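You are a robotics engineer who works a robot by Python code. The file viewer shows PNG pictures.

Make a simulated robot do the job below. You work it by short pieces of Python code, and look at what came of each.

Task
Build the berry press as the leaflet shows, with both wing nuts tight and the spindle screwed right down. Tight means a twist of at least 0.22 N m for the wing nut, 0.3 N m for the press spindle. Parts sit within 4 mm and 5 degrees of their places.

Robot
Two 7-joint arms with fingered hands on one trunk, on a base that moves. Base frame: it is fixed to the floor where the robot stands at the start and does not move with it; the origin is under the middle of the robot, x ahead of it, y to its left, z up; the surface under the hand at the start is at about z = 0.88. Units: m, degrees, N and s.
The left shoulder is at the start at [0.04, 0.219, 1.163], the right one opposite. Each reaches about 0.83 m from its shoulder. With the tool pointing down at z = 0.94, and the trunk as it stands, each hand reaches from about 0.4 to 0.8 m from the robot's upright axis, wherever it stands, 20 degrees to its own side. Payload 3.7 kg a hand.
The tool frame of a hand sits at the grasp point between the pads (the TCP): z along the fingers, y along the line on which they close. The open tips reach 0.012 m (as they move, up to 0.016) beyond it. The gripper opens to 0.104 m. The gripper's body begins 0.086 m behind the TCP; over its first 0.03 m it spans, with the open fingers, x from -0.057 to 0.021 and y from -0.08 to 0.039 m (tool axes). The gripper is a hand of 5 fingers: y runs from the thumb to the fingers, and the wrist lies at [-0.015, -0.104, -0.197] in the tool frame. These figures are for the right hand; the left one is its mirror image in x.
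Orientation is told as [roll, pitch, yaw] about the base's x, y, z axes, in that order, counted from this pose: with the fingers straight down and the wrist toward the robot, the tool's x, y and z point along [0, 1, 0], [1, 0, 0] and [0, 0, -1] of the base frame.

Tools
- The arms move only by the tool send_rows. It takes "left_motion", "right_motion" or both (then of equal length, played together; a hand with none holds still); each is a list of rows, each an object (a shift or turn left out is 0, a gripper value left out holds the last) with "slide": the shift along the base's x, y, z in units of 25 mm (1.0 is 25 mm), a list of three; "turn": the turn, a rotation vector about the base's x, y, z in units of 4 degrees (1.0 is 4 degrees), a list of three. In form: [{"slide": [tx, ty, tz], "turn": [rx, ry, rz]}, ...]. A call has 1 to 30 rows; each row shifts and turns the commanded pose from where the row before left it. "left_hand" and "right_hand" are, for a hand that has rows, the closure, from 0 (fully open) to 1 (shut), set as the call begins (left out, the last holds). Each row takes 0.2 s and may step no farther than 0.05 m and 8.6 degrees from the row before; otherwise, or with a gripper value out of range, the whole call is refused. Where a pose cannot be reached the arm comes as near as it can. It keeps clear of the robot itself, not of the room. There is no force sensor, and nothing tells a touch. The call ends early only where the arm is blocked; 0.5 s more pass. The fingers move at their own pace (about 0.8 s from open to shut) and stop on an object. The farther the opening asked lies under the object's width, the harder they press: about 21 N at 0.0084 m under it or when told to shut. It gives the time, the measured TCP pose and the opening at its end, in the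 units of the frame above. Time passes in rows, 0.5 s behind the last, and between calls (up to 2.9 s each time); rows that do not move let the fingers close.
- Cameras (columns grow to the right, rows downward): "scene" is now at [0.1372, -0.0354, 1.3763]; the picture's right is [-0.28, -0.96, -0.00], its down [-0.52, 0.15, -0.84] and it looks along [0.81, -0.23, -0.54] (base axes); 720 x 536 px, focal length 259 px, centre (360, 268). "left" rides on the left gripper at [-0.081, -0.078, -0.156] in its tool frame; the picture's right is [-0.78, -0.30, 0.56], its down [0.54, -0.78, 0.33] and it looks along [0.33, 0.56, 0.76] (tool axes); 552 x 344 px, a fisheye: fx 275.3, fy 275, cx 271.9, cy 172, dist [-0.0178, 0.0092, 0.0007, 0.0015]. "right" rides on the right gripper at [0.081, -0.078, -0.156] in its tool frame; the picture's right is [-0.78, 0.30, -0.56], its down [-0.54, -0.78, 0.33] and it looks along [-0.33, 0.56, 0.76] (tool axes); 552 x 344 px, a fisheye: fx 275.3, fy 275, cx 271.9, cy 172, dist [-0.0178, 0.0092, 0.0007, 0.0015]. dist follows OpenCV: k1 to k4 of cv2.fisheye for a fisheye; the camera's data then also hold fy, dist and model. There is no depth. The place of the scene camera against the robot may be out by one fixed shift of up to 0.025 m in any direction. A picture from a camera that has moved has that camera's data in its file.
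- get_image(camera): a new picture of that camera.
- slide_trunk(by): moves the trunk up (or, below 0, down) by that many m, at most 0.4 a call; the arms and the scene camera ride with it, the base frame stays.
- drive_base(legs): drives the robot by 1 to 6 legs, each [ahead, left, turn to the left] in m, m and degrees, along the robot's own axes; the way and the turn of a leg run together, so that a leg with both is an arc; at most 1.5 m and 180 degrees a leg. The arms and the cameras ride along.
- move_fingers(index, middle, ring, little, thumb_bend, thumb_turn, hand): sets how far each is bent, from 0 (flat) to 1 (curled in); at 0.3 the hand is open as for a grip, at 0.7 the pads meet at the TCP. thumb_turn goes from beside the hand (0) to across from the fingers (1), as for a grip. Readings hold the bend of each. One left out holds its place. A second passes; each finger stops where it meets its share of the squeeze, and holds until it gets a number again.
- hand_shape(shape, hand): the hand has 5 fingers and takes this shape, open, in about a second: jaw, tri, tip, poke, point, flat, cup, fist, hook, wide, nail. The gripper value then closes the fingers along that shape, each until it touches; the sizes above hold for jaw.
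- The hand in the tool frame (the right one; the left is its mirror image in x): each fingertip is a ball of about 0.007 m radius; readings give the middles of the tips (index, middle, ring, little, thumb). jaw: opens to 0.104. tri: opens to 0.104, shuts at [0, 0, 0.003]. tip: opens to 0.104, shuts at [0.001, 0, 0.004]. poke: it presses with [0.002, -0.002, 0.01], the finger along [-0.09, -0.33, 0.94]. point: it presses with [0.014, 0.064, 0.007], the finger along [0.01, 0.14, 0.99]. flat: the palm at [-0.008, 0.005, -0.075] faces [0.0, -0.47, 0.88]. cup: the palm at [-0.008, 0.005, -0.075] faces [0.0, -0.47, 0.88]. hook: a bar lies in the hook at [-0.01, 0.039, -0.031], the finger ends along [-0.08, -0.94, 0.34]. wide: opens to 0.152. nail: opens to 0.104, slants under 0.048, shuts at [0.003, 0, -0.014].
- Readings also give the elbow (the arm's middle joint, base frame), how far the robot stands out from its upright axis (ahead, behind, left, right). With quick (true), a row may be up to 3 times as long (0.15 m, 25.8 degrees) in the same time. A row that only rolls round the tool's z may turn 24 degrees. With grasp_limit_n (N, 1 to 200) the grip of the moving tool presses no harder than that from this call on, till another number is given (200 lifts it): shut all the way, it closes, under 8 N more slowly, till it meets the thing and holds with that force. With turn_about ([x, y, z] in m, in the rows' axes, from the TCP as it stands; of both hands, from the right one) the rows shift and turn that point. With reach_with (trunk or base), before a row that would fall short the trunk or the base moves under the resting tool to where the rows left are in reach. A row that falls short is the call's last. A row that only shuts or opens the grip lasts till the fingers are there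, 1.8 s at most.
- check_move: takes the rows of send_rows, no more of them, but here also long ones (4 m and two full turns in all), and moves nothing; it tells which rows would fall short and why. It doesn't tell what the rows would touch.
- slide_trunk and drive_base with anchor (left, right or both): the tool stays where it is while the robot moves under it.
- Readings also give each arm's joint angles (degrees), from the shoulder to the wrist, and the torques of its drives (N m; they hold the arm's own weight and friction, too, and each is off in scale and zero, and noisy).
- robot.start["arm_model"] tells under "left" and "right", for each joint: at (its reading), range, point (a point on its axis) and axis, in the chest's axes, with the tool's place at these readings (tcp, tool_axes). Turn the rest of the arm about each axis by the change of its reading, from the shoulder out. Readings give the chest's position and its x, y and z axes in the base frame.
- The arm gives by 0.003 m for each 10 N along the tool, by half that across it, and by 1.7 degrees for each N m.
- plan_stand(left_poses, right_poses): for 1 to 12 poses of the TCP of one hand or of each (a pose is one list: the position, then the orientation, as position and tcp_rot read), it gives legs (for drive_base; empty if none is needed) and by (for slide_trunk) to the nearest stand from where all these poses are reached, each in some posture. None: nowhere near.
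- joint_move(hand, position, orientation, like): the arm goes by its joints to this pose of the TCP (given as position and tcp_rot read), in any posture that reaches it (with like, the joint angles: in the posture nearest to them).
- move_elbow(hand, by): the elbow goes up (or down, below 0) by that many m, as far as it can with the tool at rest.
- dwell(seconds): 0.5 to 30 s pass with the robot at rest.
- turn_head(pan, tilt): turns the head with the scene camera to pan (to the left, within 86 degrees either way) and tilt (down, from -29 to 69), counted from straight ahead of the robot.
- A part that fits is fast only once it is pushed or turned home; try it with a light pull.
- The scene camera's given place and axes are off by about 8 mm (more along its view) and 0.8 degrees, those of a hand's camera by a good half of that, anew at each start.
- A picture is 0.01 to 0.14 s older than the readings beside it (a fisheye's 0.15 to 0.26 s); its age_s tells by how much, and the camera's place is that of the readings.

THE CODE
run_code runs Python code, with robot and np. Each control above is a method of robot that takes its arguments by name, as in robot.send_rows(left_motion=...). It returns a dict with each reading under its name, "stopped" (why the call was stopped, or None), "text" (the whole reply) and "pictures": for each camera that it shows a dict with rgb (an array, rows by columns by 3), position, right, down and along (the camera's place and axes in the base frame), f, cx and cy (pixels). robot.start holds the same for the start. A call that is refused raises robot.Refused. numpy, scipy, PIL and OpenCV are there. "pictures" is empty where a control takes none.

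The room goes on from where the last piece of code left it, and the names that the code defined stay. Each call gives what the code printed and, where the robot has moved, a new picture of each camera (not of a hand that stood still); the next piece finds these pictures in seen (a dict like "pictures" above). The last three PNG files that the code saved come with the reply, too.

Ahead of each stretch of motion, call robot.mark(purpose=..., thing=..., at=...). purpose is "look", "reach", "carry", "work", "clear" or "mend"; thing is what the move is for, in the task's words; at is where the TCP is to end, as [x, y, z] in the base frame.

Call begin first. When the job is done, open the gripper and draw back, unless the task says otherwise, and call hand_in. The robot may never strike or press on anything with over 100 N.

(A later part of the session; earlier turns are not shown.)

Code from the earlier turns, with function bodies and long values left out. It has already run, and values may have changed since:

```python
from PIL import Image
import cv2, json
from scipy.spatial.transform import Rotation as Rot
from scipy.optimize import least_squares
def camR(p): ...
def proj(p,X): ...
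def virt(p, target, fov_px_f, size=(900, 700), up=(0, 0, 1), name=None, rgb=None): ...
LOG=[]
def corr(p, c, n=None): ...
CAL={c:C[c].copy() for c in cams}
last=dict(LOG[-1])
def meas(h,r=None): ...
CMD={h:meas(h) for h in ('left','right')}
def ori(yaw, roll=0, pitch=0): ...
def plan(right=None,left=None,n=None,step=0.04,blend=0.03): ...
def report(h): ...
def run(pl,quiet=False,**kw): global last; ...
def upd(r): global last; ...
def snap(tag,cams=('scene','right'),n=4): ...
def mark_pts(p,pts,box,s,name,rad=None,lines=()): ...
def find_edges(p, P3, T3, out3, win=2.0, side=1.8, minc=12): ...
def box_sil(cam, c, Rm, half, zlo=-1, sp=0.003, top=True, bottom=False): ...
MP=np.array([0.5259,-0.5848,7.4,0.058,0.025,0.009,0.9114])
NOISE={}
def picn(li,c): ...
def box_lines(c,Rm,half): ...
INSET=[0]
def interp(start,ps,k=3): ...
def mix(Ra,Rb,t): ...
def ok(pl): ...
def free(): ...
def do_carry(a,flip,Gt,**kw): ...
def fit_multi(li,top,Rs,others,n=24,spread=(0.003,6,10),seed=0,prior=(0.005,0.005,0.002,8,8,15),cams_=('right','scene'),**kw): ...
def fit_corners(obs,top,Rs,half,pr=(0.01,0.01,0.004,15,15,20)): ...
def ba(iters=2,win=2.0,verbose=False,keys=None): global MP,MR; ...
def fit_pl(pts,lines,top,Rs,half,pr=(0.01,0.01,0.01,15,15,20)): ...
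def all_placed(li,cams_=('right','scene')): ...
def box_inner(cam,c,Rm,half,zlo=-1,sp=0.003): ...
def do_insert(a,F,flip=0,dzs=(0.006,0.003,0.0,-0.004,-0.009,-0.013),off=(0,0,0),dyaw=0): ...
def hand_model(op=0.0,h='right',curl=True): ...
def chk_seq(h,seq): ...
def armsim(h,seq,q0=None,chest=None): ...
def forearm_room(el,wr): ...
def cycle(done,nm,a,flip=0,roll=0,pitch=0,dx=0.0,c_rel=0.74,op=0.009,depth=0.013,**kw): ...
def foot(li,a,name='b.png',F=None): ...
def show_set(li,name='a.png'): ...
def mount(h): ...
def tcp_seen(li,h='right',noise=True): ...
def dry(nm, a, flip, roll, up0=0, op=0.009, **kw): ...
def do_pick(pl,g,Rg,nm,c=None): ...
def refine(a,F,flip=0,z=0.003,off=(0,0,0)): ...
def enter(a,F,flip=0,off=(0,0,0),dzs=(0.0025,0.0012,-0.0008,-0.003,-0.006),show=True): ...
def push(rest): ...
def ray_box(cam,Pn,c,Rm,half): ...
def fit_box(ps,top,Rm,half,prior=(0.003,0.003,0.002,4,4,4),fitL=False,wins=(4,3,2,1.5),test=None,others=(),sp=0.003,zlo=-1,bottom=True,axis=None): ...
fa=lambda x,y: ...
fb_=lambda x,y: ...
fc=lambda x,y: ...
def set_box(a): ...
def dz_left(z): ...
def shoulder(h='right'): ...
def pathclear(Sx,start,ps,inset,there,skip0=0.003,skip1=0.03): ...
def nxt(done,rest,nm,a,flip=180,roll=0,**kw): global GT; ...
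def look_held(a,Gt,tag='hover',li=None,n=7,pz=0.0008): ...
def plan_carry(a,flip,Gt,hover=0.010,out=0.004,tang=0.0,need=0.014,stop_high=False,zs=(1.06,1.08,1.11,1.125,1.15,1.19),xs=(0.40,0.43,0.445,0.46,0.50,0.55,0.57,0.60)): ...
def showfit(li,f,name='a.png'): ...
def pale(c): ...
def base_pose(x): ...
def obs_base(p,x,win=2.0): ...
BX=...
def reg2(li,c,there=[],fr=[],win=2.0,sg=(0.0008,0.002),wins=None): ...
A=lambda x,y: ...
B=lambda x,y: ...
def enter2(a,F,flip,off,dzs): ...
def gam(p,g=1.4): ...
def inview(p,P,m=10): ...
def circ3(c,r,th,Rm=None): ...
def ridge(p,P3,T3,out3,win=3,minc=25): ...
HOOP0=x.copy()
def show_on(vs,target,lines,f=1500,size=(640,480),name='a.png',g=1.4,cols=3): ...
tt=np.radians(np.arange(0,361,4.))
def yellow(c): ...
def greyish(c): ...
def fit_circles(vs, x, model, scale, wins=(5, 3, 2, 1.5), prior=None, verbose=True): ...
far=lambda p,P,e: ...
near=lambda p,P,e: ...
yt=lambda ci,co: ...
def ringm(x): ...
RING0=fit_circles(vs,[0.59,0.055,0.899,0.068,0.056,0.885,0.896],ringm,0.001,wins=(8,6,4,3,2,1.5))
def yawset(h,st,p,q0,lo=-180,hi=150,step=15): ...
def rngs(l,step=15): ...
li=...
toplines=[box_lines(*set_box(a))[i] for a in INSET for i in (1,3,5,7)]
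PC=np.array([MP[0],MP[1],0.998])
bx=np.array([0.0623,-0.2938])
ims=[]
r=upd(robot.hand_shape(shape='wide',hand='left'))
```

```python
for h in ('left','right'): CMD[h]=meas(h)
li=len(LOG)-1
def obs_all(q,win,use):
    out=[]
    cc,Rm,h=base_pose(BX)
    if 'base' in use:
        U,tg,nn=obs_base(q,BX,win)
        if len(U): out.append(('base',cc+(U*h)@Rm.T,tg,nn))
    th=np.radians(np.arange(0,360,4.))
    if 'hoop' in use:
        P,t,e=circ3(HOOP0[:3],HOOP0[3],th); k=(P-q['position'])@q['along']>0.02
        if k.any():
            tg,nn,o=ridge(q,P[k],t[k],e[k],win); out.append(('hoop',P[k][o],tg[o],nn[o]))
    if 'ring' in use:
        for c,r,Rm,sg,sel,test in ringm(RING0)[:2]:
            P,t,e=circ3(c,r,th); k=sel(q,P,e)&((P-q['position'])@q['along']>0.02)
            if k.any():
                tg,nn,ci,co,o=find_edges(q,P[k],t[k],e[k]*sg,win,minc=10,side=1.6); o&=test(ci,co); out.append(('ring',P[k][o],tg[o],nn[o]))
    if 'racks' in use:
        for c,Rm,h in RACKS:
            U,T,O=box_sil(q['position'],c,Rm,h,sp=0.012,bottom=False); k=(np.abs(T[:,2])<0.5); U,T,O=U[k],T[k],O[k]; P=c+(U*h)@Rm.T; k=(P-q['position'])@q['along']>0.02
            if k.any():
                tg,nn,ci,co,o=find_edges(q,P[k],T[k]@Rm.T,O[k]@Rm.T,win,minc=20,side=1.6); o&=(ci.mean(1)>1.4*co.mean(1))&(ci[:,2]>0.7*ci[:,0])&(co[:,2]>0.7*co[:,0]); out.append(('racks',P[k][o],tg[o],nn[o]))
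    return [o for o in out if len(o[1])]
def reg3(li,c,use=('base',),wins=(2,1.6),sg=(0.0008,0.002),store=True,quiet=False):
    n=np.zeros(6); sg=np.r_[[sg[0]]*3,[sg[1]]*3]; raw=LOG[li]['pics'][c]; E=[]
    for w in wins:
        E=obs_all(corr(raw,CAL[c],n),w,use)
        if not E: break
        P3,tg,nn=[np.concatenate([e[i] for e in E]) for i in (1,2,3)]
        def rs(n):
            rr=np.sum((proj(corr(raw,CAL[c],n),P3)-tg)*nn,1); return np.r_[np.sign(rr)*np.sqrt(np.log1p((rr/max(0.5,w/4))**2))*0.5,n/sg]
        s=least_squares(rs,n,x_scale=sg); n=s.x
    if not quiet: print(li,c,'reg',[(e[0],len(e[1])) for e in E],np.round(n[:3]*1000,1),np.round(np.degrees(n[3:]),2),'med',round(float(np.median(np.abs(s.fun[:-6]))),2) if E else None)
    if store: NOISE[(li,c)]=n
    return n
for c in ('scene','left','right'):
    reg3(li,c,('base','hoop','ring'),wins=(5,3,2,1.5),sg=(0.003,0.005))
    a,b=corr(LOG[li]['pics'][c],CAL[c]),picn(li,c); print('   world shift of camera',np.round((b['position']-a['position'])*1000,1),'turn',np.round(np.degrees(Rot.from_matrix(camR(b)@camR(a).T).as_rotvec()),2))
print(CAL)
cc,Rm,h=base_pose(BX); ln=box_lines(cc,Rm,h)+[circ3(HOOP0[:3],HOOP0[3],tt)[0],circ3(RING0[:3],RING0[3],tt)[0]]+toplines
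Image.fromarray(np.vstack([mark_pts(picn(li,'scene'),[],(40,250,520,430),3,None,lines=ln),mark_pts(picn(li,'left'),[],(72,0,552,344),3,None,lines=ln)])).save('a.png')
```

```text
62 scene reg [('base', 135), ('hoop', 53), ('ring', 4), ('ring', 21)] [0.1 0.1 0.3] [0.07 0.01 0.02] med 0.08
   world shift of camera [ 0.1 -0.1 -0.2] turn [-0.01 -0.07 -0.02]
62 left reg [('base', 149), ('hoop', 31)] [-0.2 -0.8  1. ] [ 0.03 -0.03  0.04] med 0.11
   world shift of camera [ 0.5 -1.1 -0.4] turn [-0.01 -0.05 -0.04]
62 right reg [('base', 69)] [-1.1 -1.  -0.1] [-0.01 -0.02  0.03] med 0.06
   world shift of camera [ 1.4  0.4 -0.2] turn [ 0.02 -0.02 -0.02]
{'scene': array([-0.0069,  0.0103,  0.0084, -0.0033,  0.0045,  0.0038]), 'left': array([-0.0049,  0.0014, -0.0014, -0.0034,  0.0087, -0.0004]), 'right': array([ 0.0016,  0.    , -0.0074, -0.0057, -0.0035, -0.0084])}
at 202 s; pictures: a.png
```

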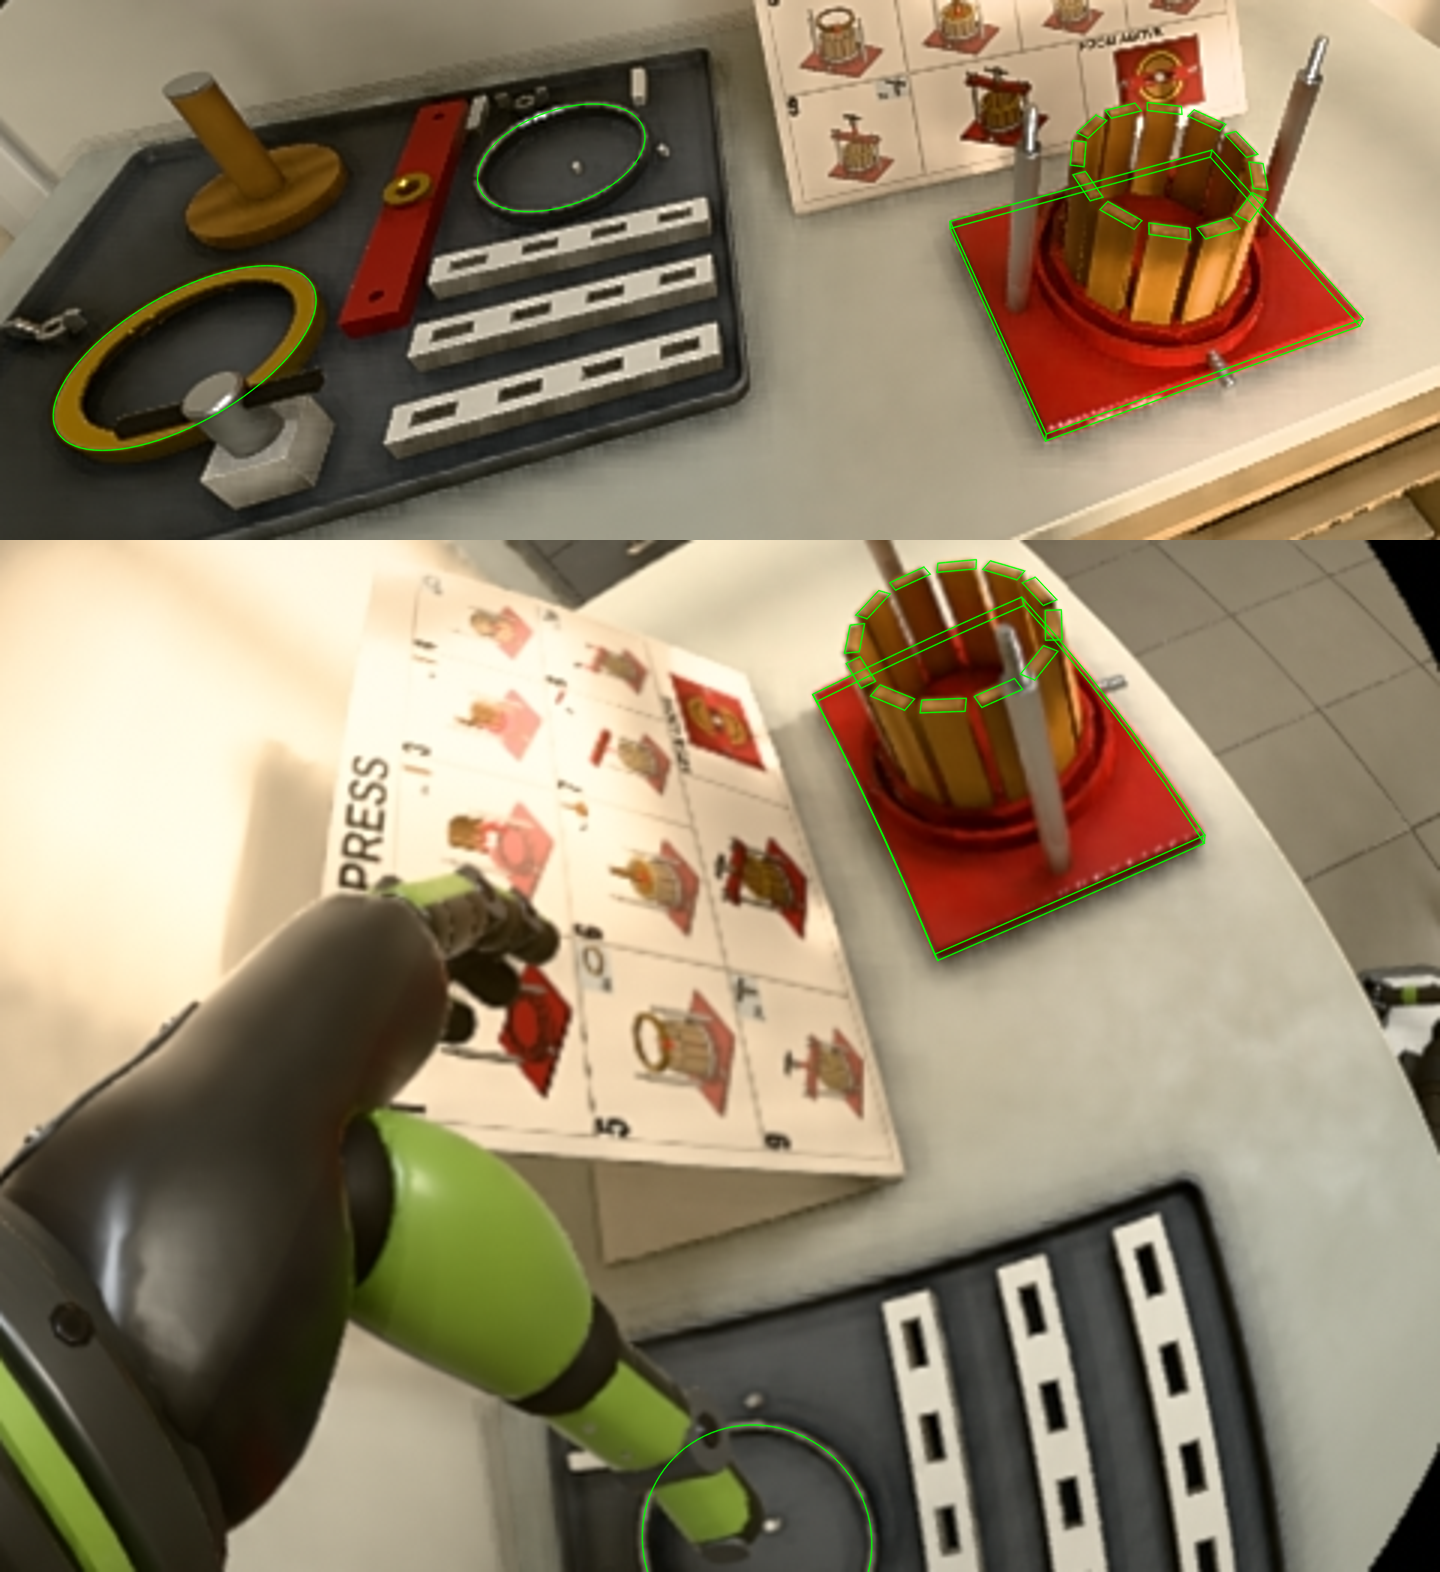

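```python
pp,Rt=tcp_seen(li,'left'); tp=[pp+Rt@np.array(t) for t in last['left_fingertips']]
p=picn(li,'scene'); 
# view resampled onto the tool's y-z plane (x = -0.005)
def plane_view(p,o,ex,ey,w,h,res):
    W=int(w/res);H=int(h/res); u,v=np.meshgrid(np.arange(W)-W/2,np.arange(H)-H/2)
    X=o+u.reshape(-1,1)*res*ex+v.reshape(-1,1)*res*ey; uv=proj(p,X).astype(np.float32)
    return cv2.remap(p['rgb'],uv[:,0].reshape(H,W),uv[:,1].reshape(H,W),cv2.INTER_CUBIC)
ims=[]
for c in ('scene','left'):
    im=plane_view(gam(picn(li,c),1.6),pp+Rt@[-0.005,0,-0.055],Rt[:,1],Rt[:,2],0.22,0.14,0.0002).copy()
    for y in np.arange(-0.1,0.101,0.02): cv2.line(im,(int(550+y/0.0002),0),(int(550+y/0.0002),699),(0,200,255),1); cv2.putText(im,'%d'%round(y*1000),(int(552+y/0.0002),690),0,0.5,(0,0,255),1)
    for z in np.arange(-0.12,0.011,0.02): cv2.line(im,(0,int(350+(z+0.055)/0.0002)),(1099,int(350+(z+0.055)/0.0002)),(0,200,255),1); cv2.putText(im,'%d'%round(z*1000),(2,int(346+(z+0.055)/0.0002)),0,0.5,(0,0,255),1)
    for t in last['left_fingertips']: cv2.circle(im,(int(550+t[1]/0.0002),int(350+(t[2]+0.055)/0.0002)),35,(255,0,255),1)
    ims.append(im)
Image.fromarray(np.vstack(ims)).save('a.png')
```

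```text
at 202 s; pictures: a.png
```

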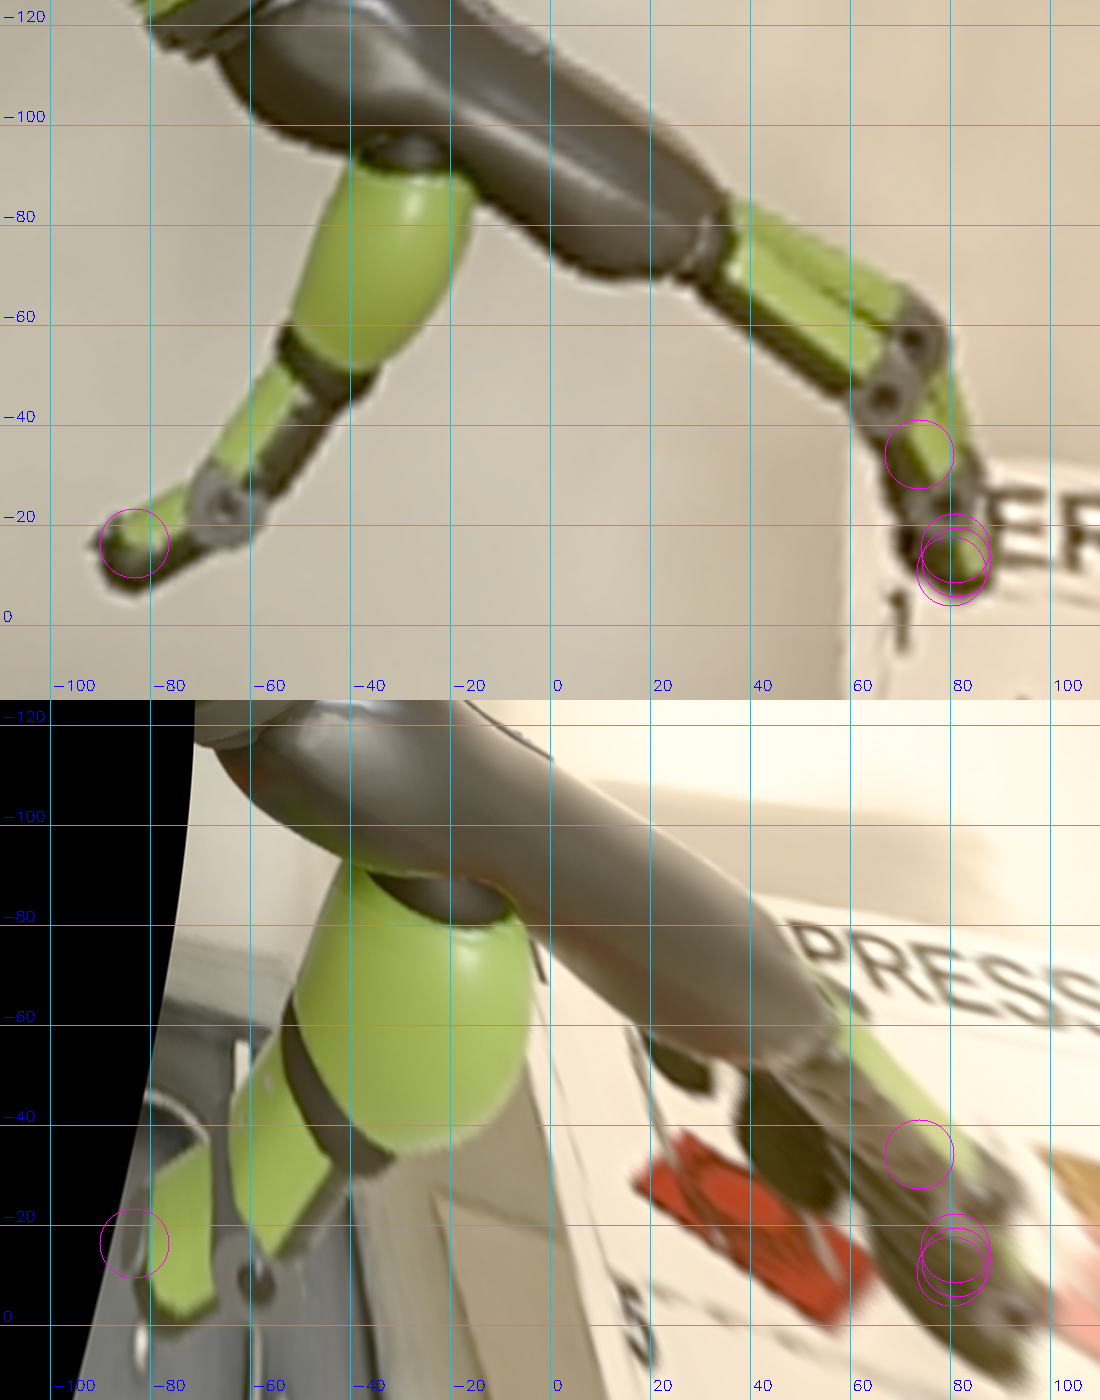

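```python
r=upd(robot.hand_shape(shape='tri',hand='left'))
print(last['left_fingertips'],last['left_bend'],last['left_opening'],last['left_position'],last['left_tcp_rot'])
snap('tri open',('scene','left')); li=len(LOG)-1
def hand_side(li,h='left',c='scene',name='a.png',x0=-0.005):
    pp,Rt=tcp_seen(li,h); im=plane_view(gam(picn(li,c),1.6),pp+Rt@[x0,0,-0.045],Rt[:,1],Rt[:,2],0.22,0.14,0.0002).copy()
    for y in np.arange(-0.1,0.101,0.02): cv2.line(im,(int(550+y/0.0002),0),(int(550+y/0.0002),699),(0,200,255),1); cv2.putText(im,'%d'%round(y*1000),(int(552+y/0.0002),690),0,0.5,(0,0,255),1)
    for z in np.arange(-0.1,0.021,0.02): cv2.line(im,(0,int(350+(z+0.045)/0.0002)),(1099,int(350+(z+0.045)/0.0002)),(0,200,255),1); cv2.putText(im,'%d'%round(z*1000),(2,int(346+(z+0.045)/0.0002)),0,0.5,(0,0,255),1)
    for t in LOG[li][h+'_fingertips']: cv2.circle(im,(int(550+t[1]/0.0002),int(350+(t[2]+0.045)/0.0002)),35,(255,0,255),1)
    Image.fromarray(im).save(name)
for c in ('scene','left'): reg3(li,c,('base','hoop'))
hand_side(li)
```

```text
[[-0.0092, 0.0592, 0.0029], [0.0087, 0.0613, 0.0028], [0.0247, -0.0059, -0.0508], [0.0379, -0.0096, -0.056], [-0.0002, -0.0603, 0.001]] [0.29, 0.29, 0.92, 0.92, 0.29, 0.97] 0.0992 [0.6535, -0.2751, 1.1503] [-0.3, 0.0, -70.8]
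LOG 63 tri open
63 scene reg [('base', 135), ('hoop', 59)] [ 0.  -0.2  0.1] [0.05 0.01 0.02] med 0.06
63 left reg [('base', 150), ('hoop', 31)] [-0.1 -0.5  0.7] [ 0.06 -0.06  0.02] med 0.11
at 203 s; pictures: scene, left, a.png
```

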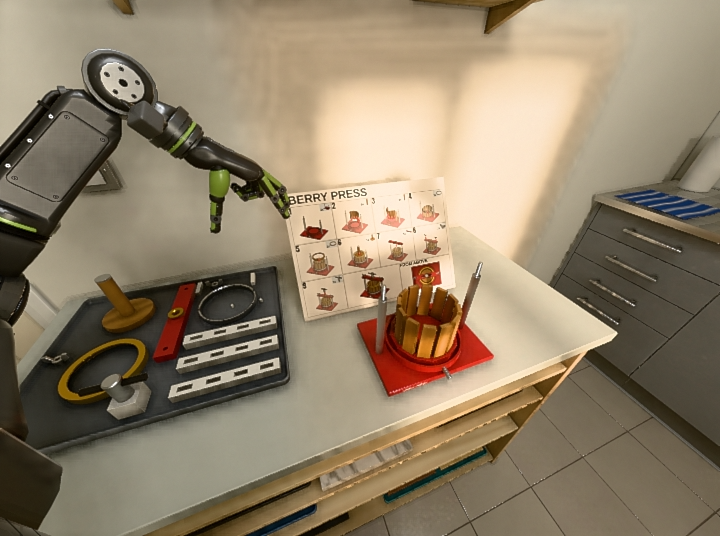

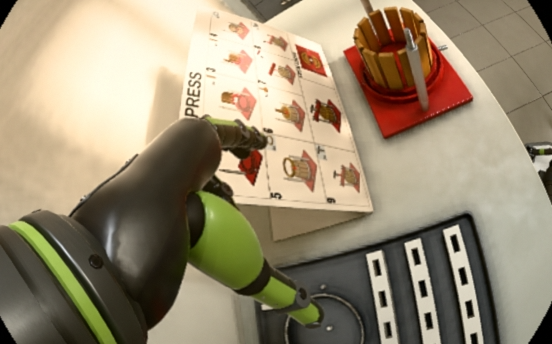

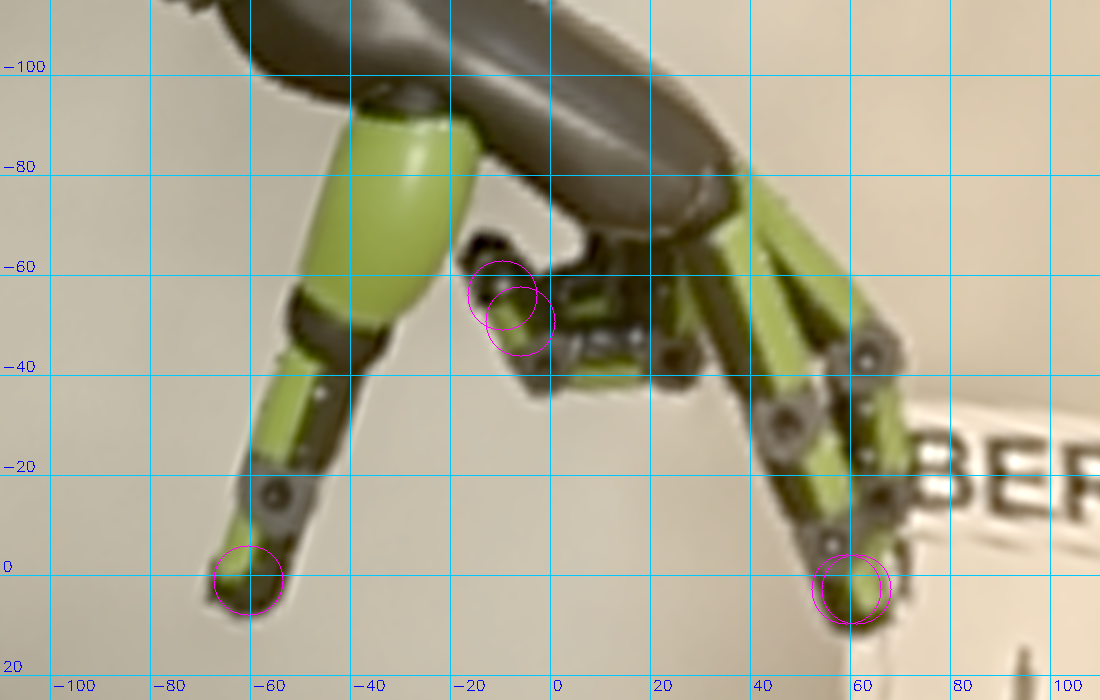

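```python
r=upd(robot.move_fingers(index=0.39,middle=0.55,ring=0.42,little=0.55,thumb_bend=0.39,thumb_turn=1.0,hand='left'))
print(last['left_fingertips'],last['left_bend'],last['left_opening'],last['left_position'],last['left_tcp_rot'],last['left_shape'])
snap('inner shape',('scene','left')); li=len(LOG)-1
for c in ('scene','left'): reg3(li,c,('base','hoop'))
hand_side(li)
print([np.round((tcp_seen(l,'left')[0]-CMD['left'][0])*1000,1) for l in (62,63,64)])
```

```text
[[-0.0058, 0.0478, 0.0037], [0.0112, 0.0268, 0.0035], [0.0261, 0.0198, -0.0165], [0.0391, 0.0053, -0.0296], [-0.0002, -0.0476, 0.0027]] [0.39, 0.55, 0.7, 0.76, 0.41, 0.99] 0.081 [0.6521, -0.2749, 1.1502] [-0.3, 0.0, -70.8] fingers
LOG 64 inner shape
64 scene reg [('base', 135), ('hoop', 61)] [ 0.  -0.2  0.1] [0.04 0.01 0.02] med 0.06
64 left reg [('base', 150), ('hoop', 47)] [-0.4 -0.5  0.3] [ 0.12 -0.03  0.09] med 0.11
[array([-0.9,  0.6,  0.7]), array([-1.1,  1. ,  0.8]), array([-0.9,  1.2,  0.8])]
at 205 s; pictures: scene, left, a.png
```

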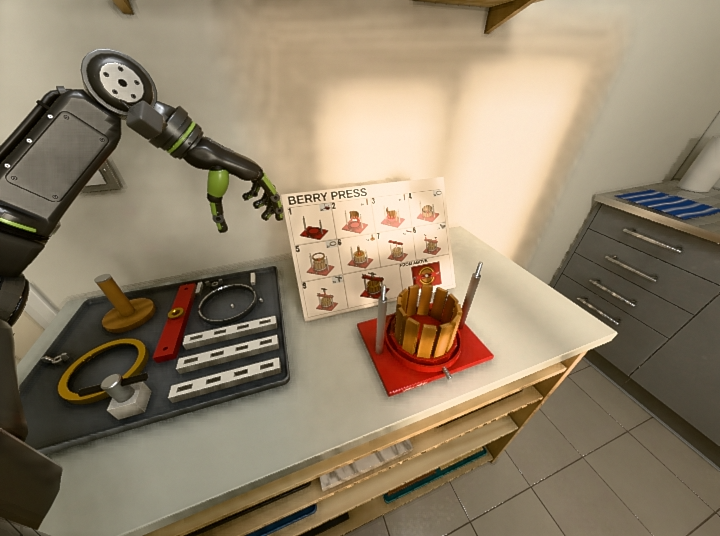

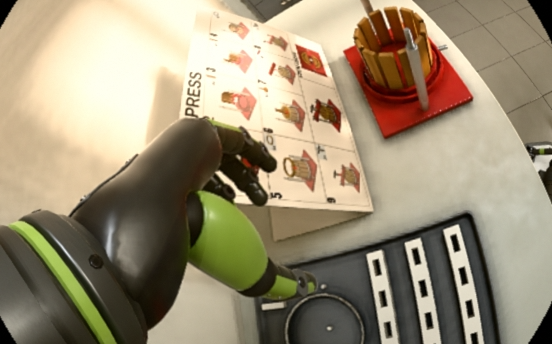

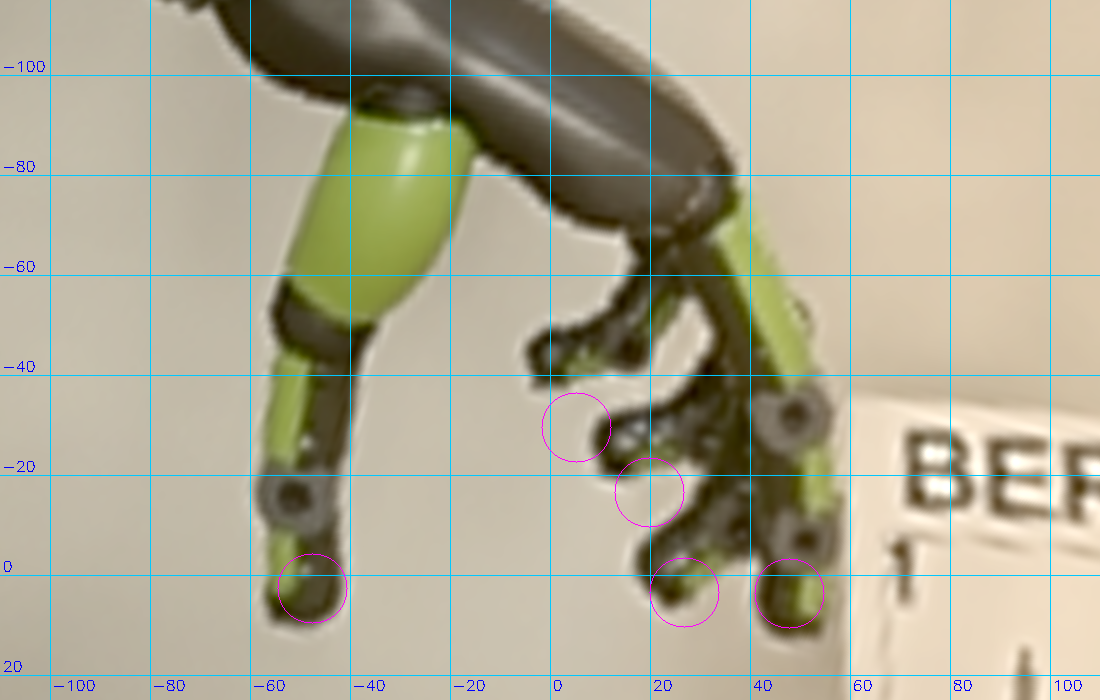

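```python
CMD['left']=(CMD['left'][0]+[-0.0007,0.0006,0.0004],CMD['left'][1])
Rg=ori(-20,5.4,-0.45); CT=np.array([0.0055,0,0.0019])
balls=np.array([[-0.006,0.056,0.0035],[0.028,0.052,0.0003],[0,-0.057,0.002]])
g=np.r_[HOOP0[:2],HOOP0[2]-0.0028]-Rg@CT; print(g,np.round(g+balls@Rg.T,4))
gh=g+[0,0,0.004]
pl=plan(left=[(g+[-0.003,-0.005,0.075],Rg),(g+[0,0,0.03],Rg),(gh,Rg)],step=0.04,blend=0.03)
for q,el,wr,e in armsim('left',pl['left'])[::3]: print(np.round(q),np.round(el,3),np.round(wr,3),round(e,4))
if ok(pl):
    robot.mark(purpose='reach',thing='steel hoop',at=[float(v) for v in g])
    run(pl); print(last['left_fingertips'],last['left_bend'])
    snap('in hoop',('scene','left')); li=len(LOG)-1
    reg3(li,'scene',('base','hoop')); reg3(li,'left',('hoop','ring'),wins=(3,2,1.5))
    pp,Rt=tcp_seen(li,'left'); print('seen-cmd',np.round((pp-CMD['left'][0])*1000,1)); tp=[pp+Rt@np.array(t) for t in last['left_fingertips']]; print(np.round(np.array(tp)-HOOP0[:3],4))
    a=mark_pts(gam(picn(li,'left')),tp,(120,60,420,330),3,None,rad=0.007,lines=[circ3(HOOP0[:3],HOOP0[3],tt)[0]])
    b=mark_pts(gam(picn(li,'scene')),tp,(180,245,270,335),9,None,rad=0.007,lines=[circ3(HOOP0[:3],HOOP0[3],tt)[0]])
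    Image.fromarray(np.hstack([a,b])).save('a.png')
```

```text
[ 0.7321 -0.1528  0.8989] [[ 0.7826 -0.1779  0.8964]
 [ 0.7905 -0.1444  0.8964]
 [ 0.6785 -0.1336  0.8965]]
[ 87.  74. -51.  91. 101. -90. -14.] [0.467 0.005 1.169] [ 0.634 -0.166  1.341] 0.0
[ 78.  84. -55.  96.  96. -76.  -5.] [0.431 0.046 1.163] [ 0.633 -0.132  1.278] 0.0
[ 70.  91. -61.  97.  89. -61.  10.] [0.403 0.069 1.167] [ 0.636 -0.104  1.211] 0.0
[ 63.  92. -70.  95.  82. -46.  23.] [0.399 0.072 1.164] [ 0.643 -0.086  1.129] 0.0
left t 208.3 at [ 0.7325 -0.1521  0.9038] rot [-5.2, -0.5, -19.9] meas-cmd mm [0.4 0.7 0.9] deg [ 0.2 -0.1  0.1] open 0.0816 q [ 57  91 -70  94  81 -40  23]
[[-0.0058, 0.0478, 0.0037], [0.0112, 0.0268, 0.0035], [0.0276, 0.0445, -0.0004], [0.0423, 0.029, -0.0116], [-0.0009, -0.0491, 0.0028]] [0.39, 0.55, 0.42, 0.55, 0.4, 0.99]
LOG 65 in hoop
65 scene reg [('base', 134), ('hoop', 24)] [ 0.1 -0.2  0.1] [0.04 0.01 0.01] med 0.05
65 left reg [('hoop', 59)] [1.4 0.9 1.4] [-0.05  0.09 -0.01] med 0.24
seen-cmd [ 0.   1.6 -0.5]
[[ 0.0411 -0.0254  0.0003]
 [ 0.0271 -0.0023 -0.0012]
 [ 0.0494  0.0073  0.0013]
 [ 0.0402  0.0274  0.0109]
 [-0.0483  0.0123  0.    ]]
at 208 s; pictures: scene, left, a.png
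```

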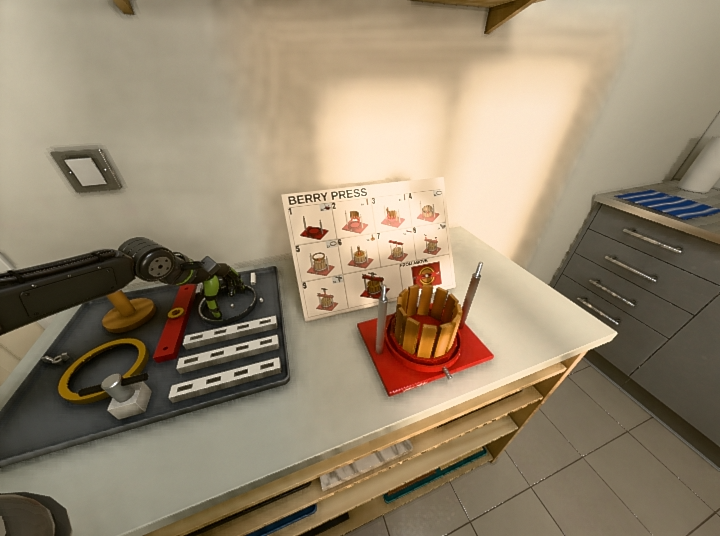

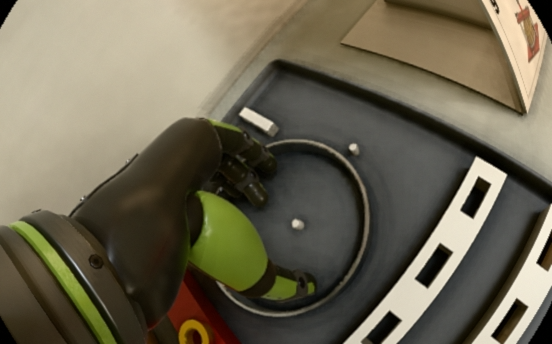

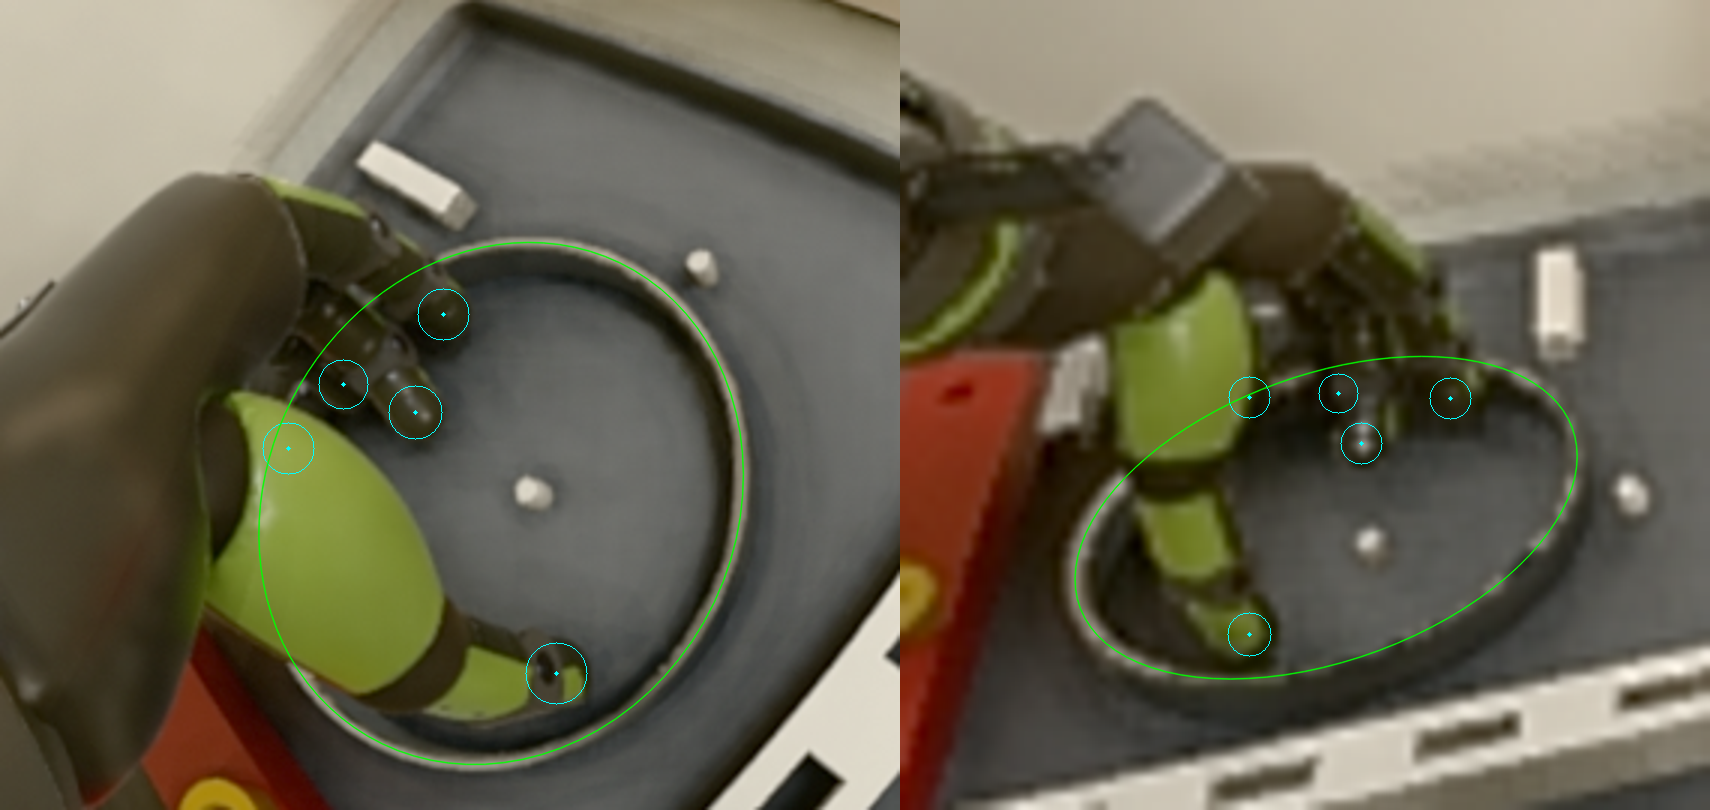

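```python
p0,Rc=CMD['left']
run({'left':[(p0+[0,-0.0008,-0.0035],Rc)]})
r=upd(robot.move_fingers(index=0.29,ring=0.33,thumb_bend=0.28,hand='left'))
print(last['left_fingertips'],last['left_bend'],last['left_opening']); report('left')
snap('hoop held',('scene','left')); li=len(LOG)-1
reg3(li,'scene',('base',)); reg3(li,'left',('hoop',),wins=(3,2,1.5),sg=(0.002,0.004),store=False)
pp,Rt=tcp_seen(li,'left'); tp=[pp+Rt@np.array(t) for t in last['left_fingertips']]
a=mark_pts(gam(picn(li,'left')),tp,(170,110,400,335),4,None,rad=0.007,lines=[circ3(HOOP0[:3],HOOP0[3],tt)[0]])
b=mark_pts(gam(picn(li,'scene')),tp,(180,245,270,335),10,None,rad=0.007,lines=[circ3(HOOP0[:3],HOOP0[3],tt)[0]])
Image.fromarray(np.hstack([a,b])).save('a.png')
```

```text
left t 208.8 at [ 0.7317 -0.154   0.8994] rot [-5.2, -0.5, -19.9] meas-cmd mm [-0.4 -0.4 -0. ] deg [ 0.2 -0.1  0.1] open 0.0816 q [ 57  91 -70  94  80 -40  23]
[[-0.0065, 0.0579, 0.0037], [0.0112, 0.0268, 0.0035], [0.0275, 0.0551, 0.0011], [0.0423, 0.029, -0.0116], [-0.0025, -0.0532, 0.0043]] [0.3, 0.55, 0.34, 0.55, 0.33, 1.0] 0.0958
left t 210.1 at [ 0.7315 -0.1537  0.8992] rot [-5.2, -0.4, -19.9] meas-cmd mm [-0.6 -0.1 -0.2] deg [ 0.2 -0.   0.1] open 0.0958 q [ 57  91 -70  94  80 -40  23]
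LOG 66 hoop held
66 scene reg [('base', 133)] [ 0.  -0.2  0.1] [ 0.03  0.   -0.02] med 0.05
66 left reg [('hoop', 59)] [ 0.9 -1.3  3.2] [0.07 0.01 0.01] med 0.11
at 210 s; pictures: scene, left, a.png
```

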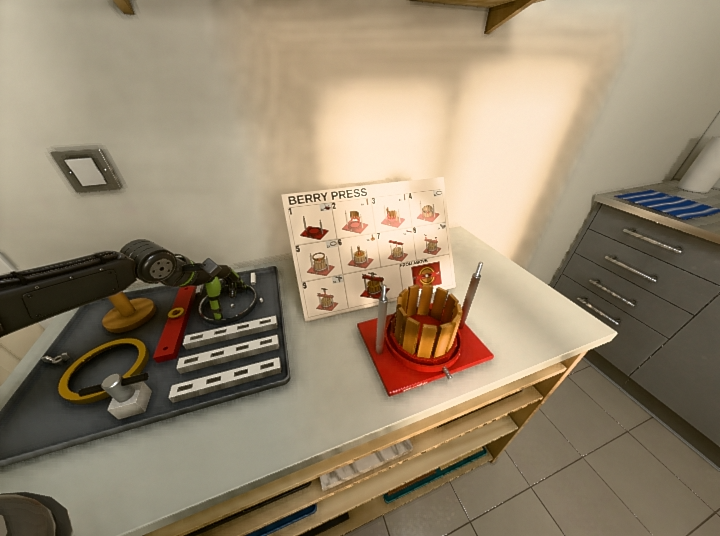

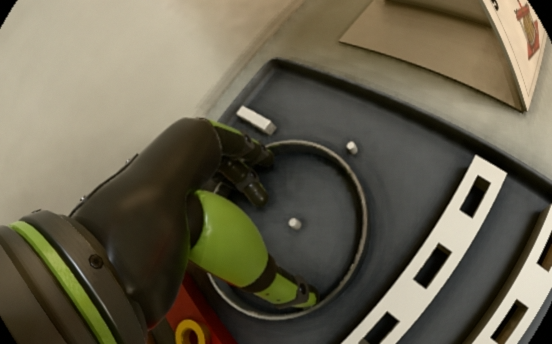

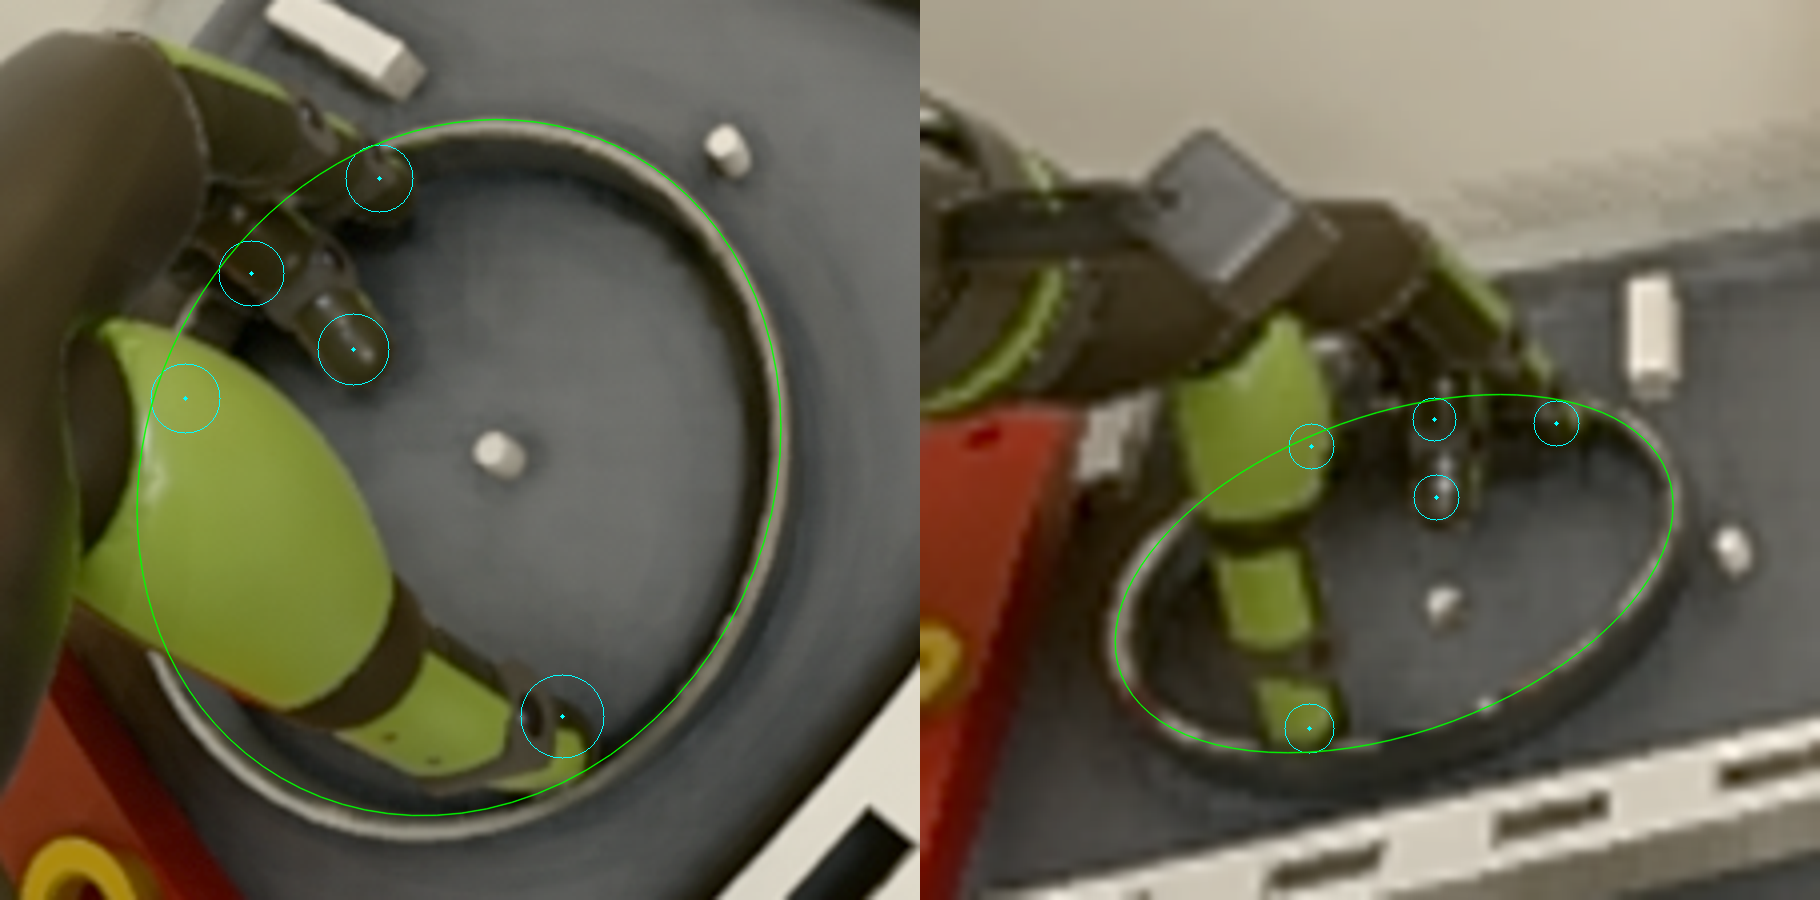

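```python
def fit_hoop(ps,c,n,wins=(5,3,2,1.5),r=None,pr=(0.01,0.01,0.01,0.2,0.2)):
    r=r or HOOP0[3]; th=np.radians(np.arange(0,360,3.)); x=np.r_[c,n[0]/n[2],n[1]/n[2]]; x0=x.copy()
    RM=lambda x:Rot.from_rotvec([-x[4],x[3],0]).as_matrix()
    for win in wins:
        E=[]
        for p in ps:
            tg,nn,o=ridge(p,*circ3(x[:3],r,th,RM(x)),win if p.get('model') else min(win,2),minc=18); E.append((p,th[o],tg[o],nn[o]))
        def rs(x):
            rr=np.concatenate([np.sum((proj(p,circ3(x[:3],r,t,RM(x))[0])-tg)*nn,1) for p,t,tg,nn in E if len(t)]); return np.r_[np.sign(rr)*np.sqrt(np.log1p((rr/max(0.5,win/3))**2)),(x-x0)/np.array(pr)]
        s=least_squares(rs,x,x_scale=[.001]*3+[.02]*2); x=s.x
    print('hoop top centre',np.round(x[:3],4),'normal tilt deg',np.round(np.degrees(x[3:]),1),'n',[len(e[1]) for e in E],'med',round(float(np.median(np.abs(s.fun))),2))
    return dict(c=x[:3],R=RM(x))
for l in (65,66):
    for cams in (['left'],['scene']):
        ps=[corr(LOG[l]['pics'][c],CAL[c]) if c=='left' else picn(l,c) for c in cams]; H=fit_hoop(ps,HOOP0[:3],[0,0,1.])
        pp,Rt=tcp_seen(l,'left',False); print(l,cams,'in tool',np.round(Rt.T@(H['c']-pp)*1000,1))
p0,Rc=CMD['left']
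robot.mark(purpose='carry',thing='steel hoop',at=[MP[0],MP[1],1.01])
run({'left':[(p0+[0,0,z],Rc) for z in (0.003,0.009,0.018,0.028)]})
print(last['left_fingertips'],last['left_bend'])
snap('hoop lifted',('scene','left')); li=len(LOG)-1
reg3(li,'scene',('base',))
pp,Rt=tcp_seen(li,'left'); H=fit_hoop([picn(li,'left')],H['c']+[0,0,0.028],[0,0,1.]); print('in tool',np.round(Rt.T@(H['c']-pp)*1000,1))
H2=fit_hoop([picn(li,'left'),picn(li,'scene')],H['c'],H['R'][:,2]); print('in tool',np.round(Rt.T@(H2['c']-pp)*1000,1))
ln=[circ3(H['c'],HOOP0[3],tt,H['R'])[0]]
a=mark_pts(gam(picn(li,'left')),[],(170,110,400,335),4,None,lines=ln)
b=mark_pts(gam(picn(li,'scene')),[],(175,235,265,325),10,None,lines=ln)
Image.fromarray(np.hstack([a,b])).save('a.png')
```

```text
hoop top centre [ 0.7345 -0.1475  0.9023] normal tilt deg [0.  0.3] n [83] med 0.22
65 ['left'] in tool [3.9 0.4 2.1]
hoop top centre [ 0.7347 -0.1474  0.8986] normal tilt deg [-0.5  0.4] n [40] med 0.06
65 ['scene'] in tool [4.5 0.5 5.7]
hoop top centre [ 0.7315 -0.1463  0.9019] normal tilt deg [0.1 0.2] n [82] med 0.22
66 ['left'] in tool [ 5.4 -1.2 -1.1]
hoop top centre [ 0.7332 -0.149   0.9013] normal tilt deg [-0.3  0.7] n [43] med 0.09
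66 ['scene'] in tool [ 3.5  1.3 -0.3]
left t 211.4 at [ 0.7317 -0.1525  0.9283] rot [-5.2, -0.5, -19.9] meas-cmd mm [-0.4  1.1  0.9] deg [ 0.2 -0.1  0.1] open 0.095 q [ 59  92 -67  95  82 -44  22]
[[-0.0066, 0.0571, 0.003], [0.0112, 0.0268, 0.0035], [0.0282, 0.0533, 0.0009], [0.0423, 0.029, -0.0116], [-0.0043, -0.0532, 0.0033]] [0.31, 0.55, 0.34, 0.55, 0.35, 0.97]
LOG 67 hoop lifted
67 scene reg [('base', 134)] [ 0.  -0.2  0.1] [ 0.04  0.   -0.01] med 0.05
hoop top centre [ 0.7361 -0.1503  0.9244] normal tilt deg [-4.9  0.8] n [28] med 0.53
in tool [3.7 3.1 4.4]
hoop top centre [ 0.736  -0.1485  0.9236] normal tilt deg [ -3.5 -19.9] n [31, 19] med 0.33
in tool [5.4 2.3 5. ]
at 211 s; pictures: scene, left, a.png
```

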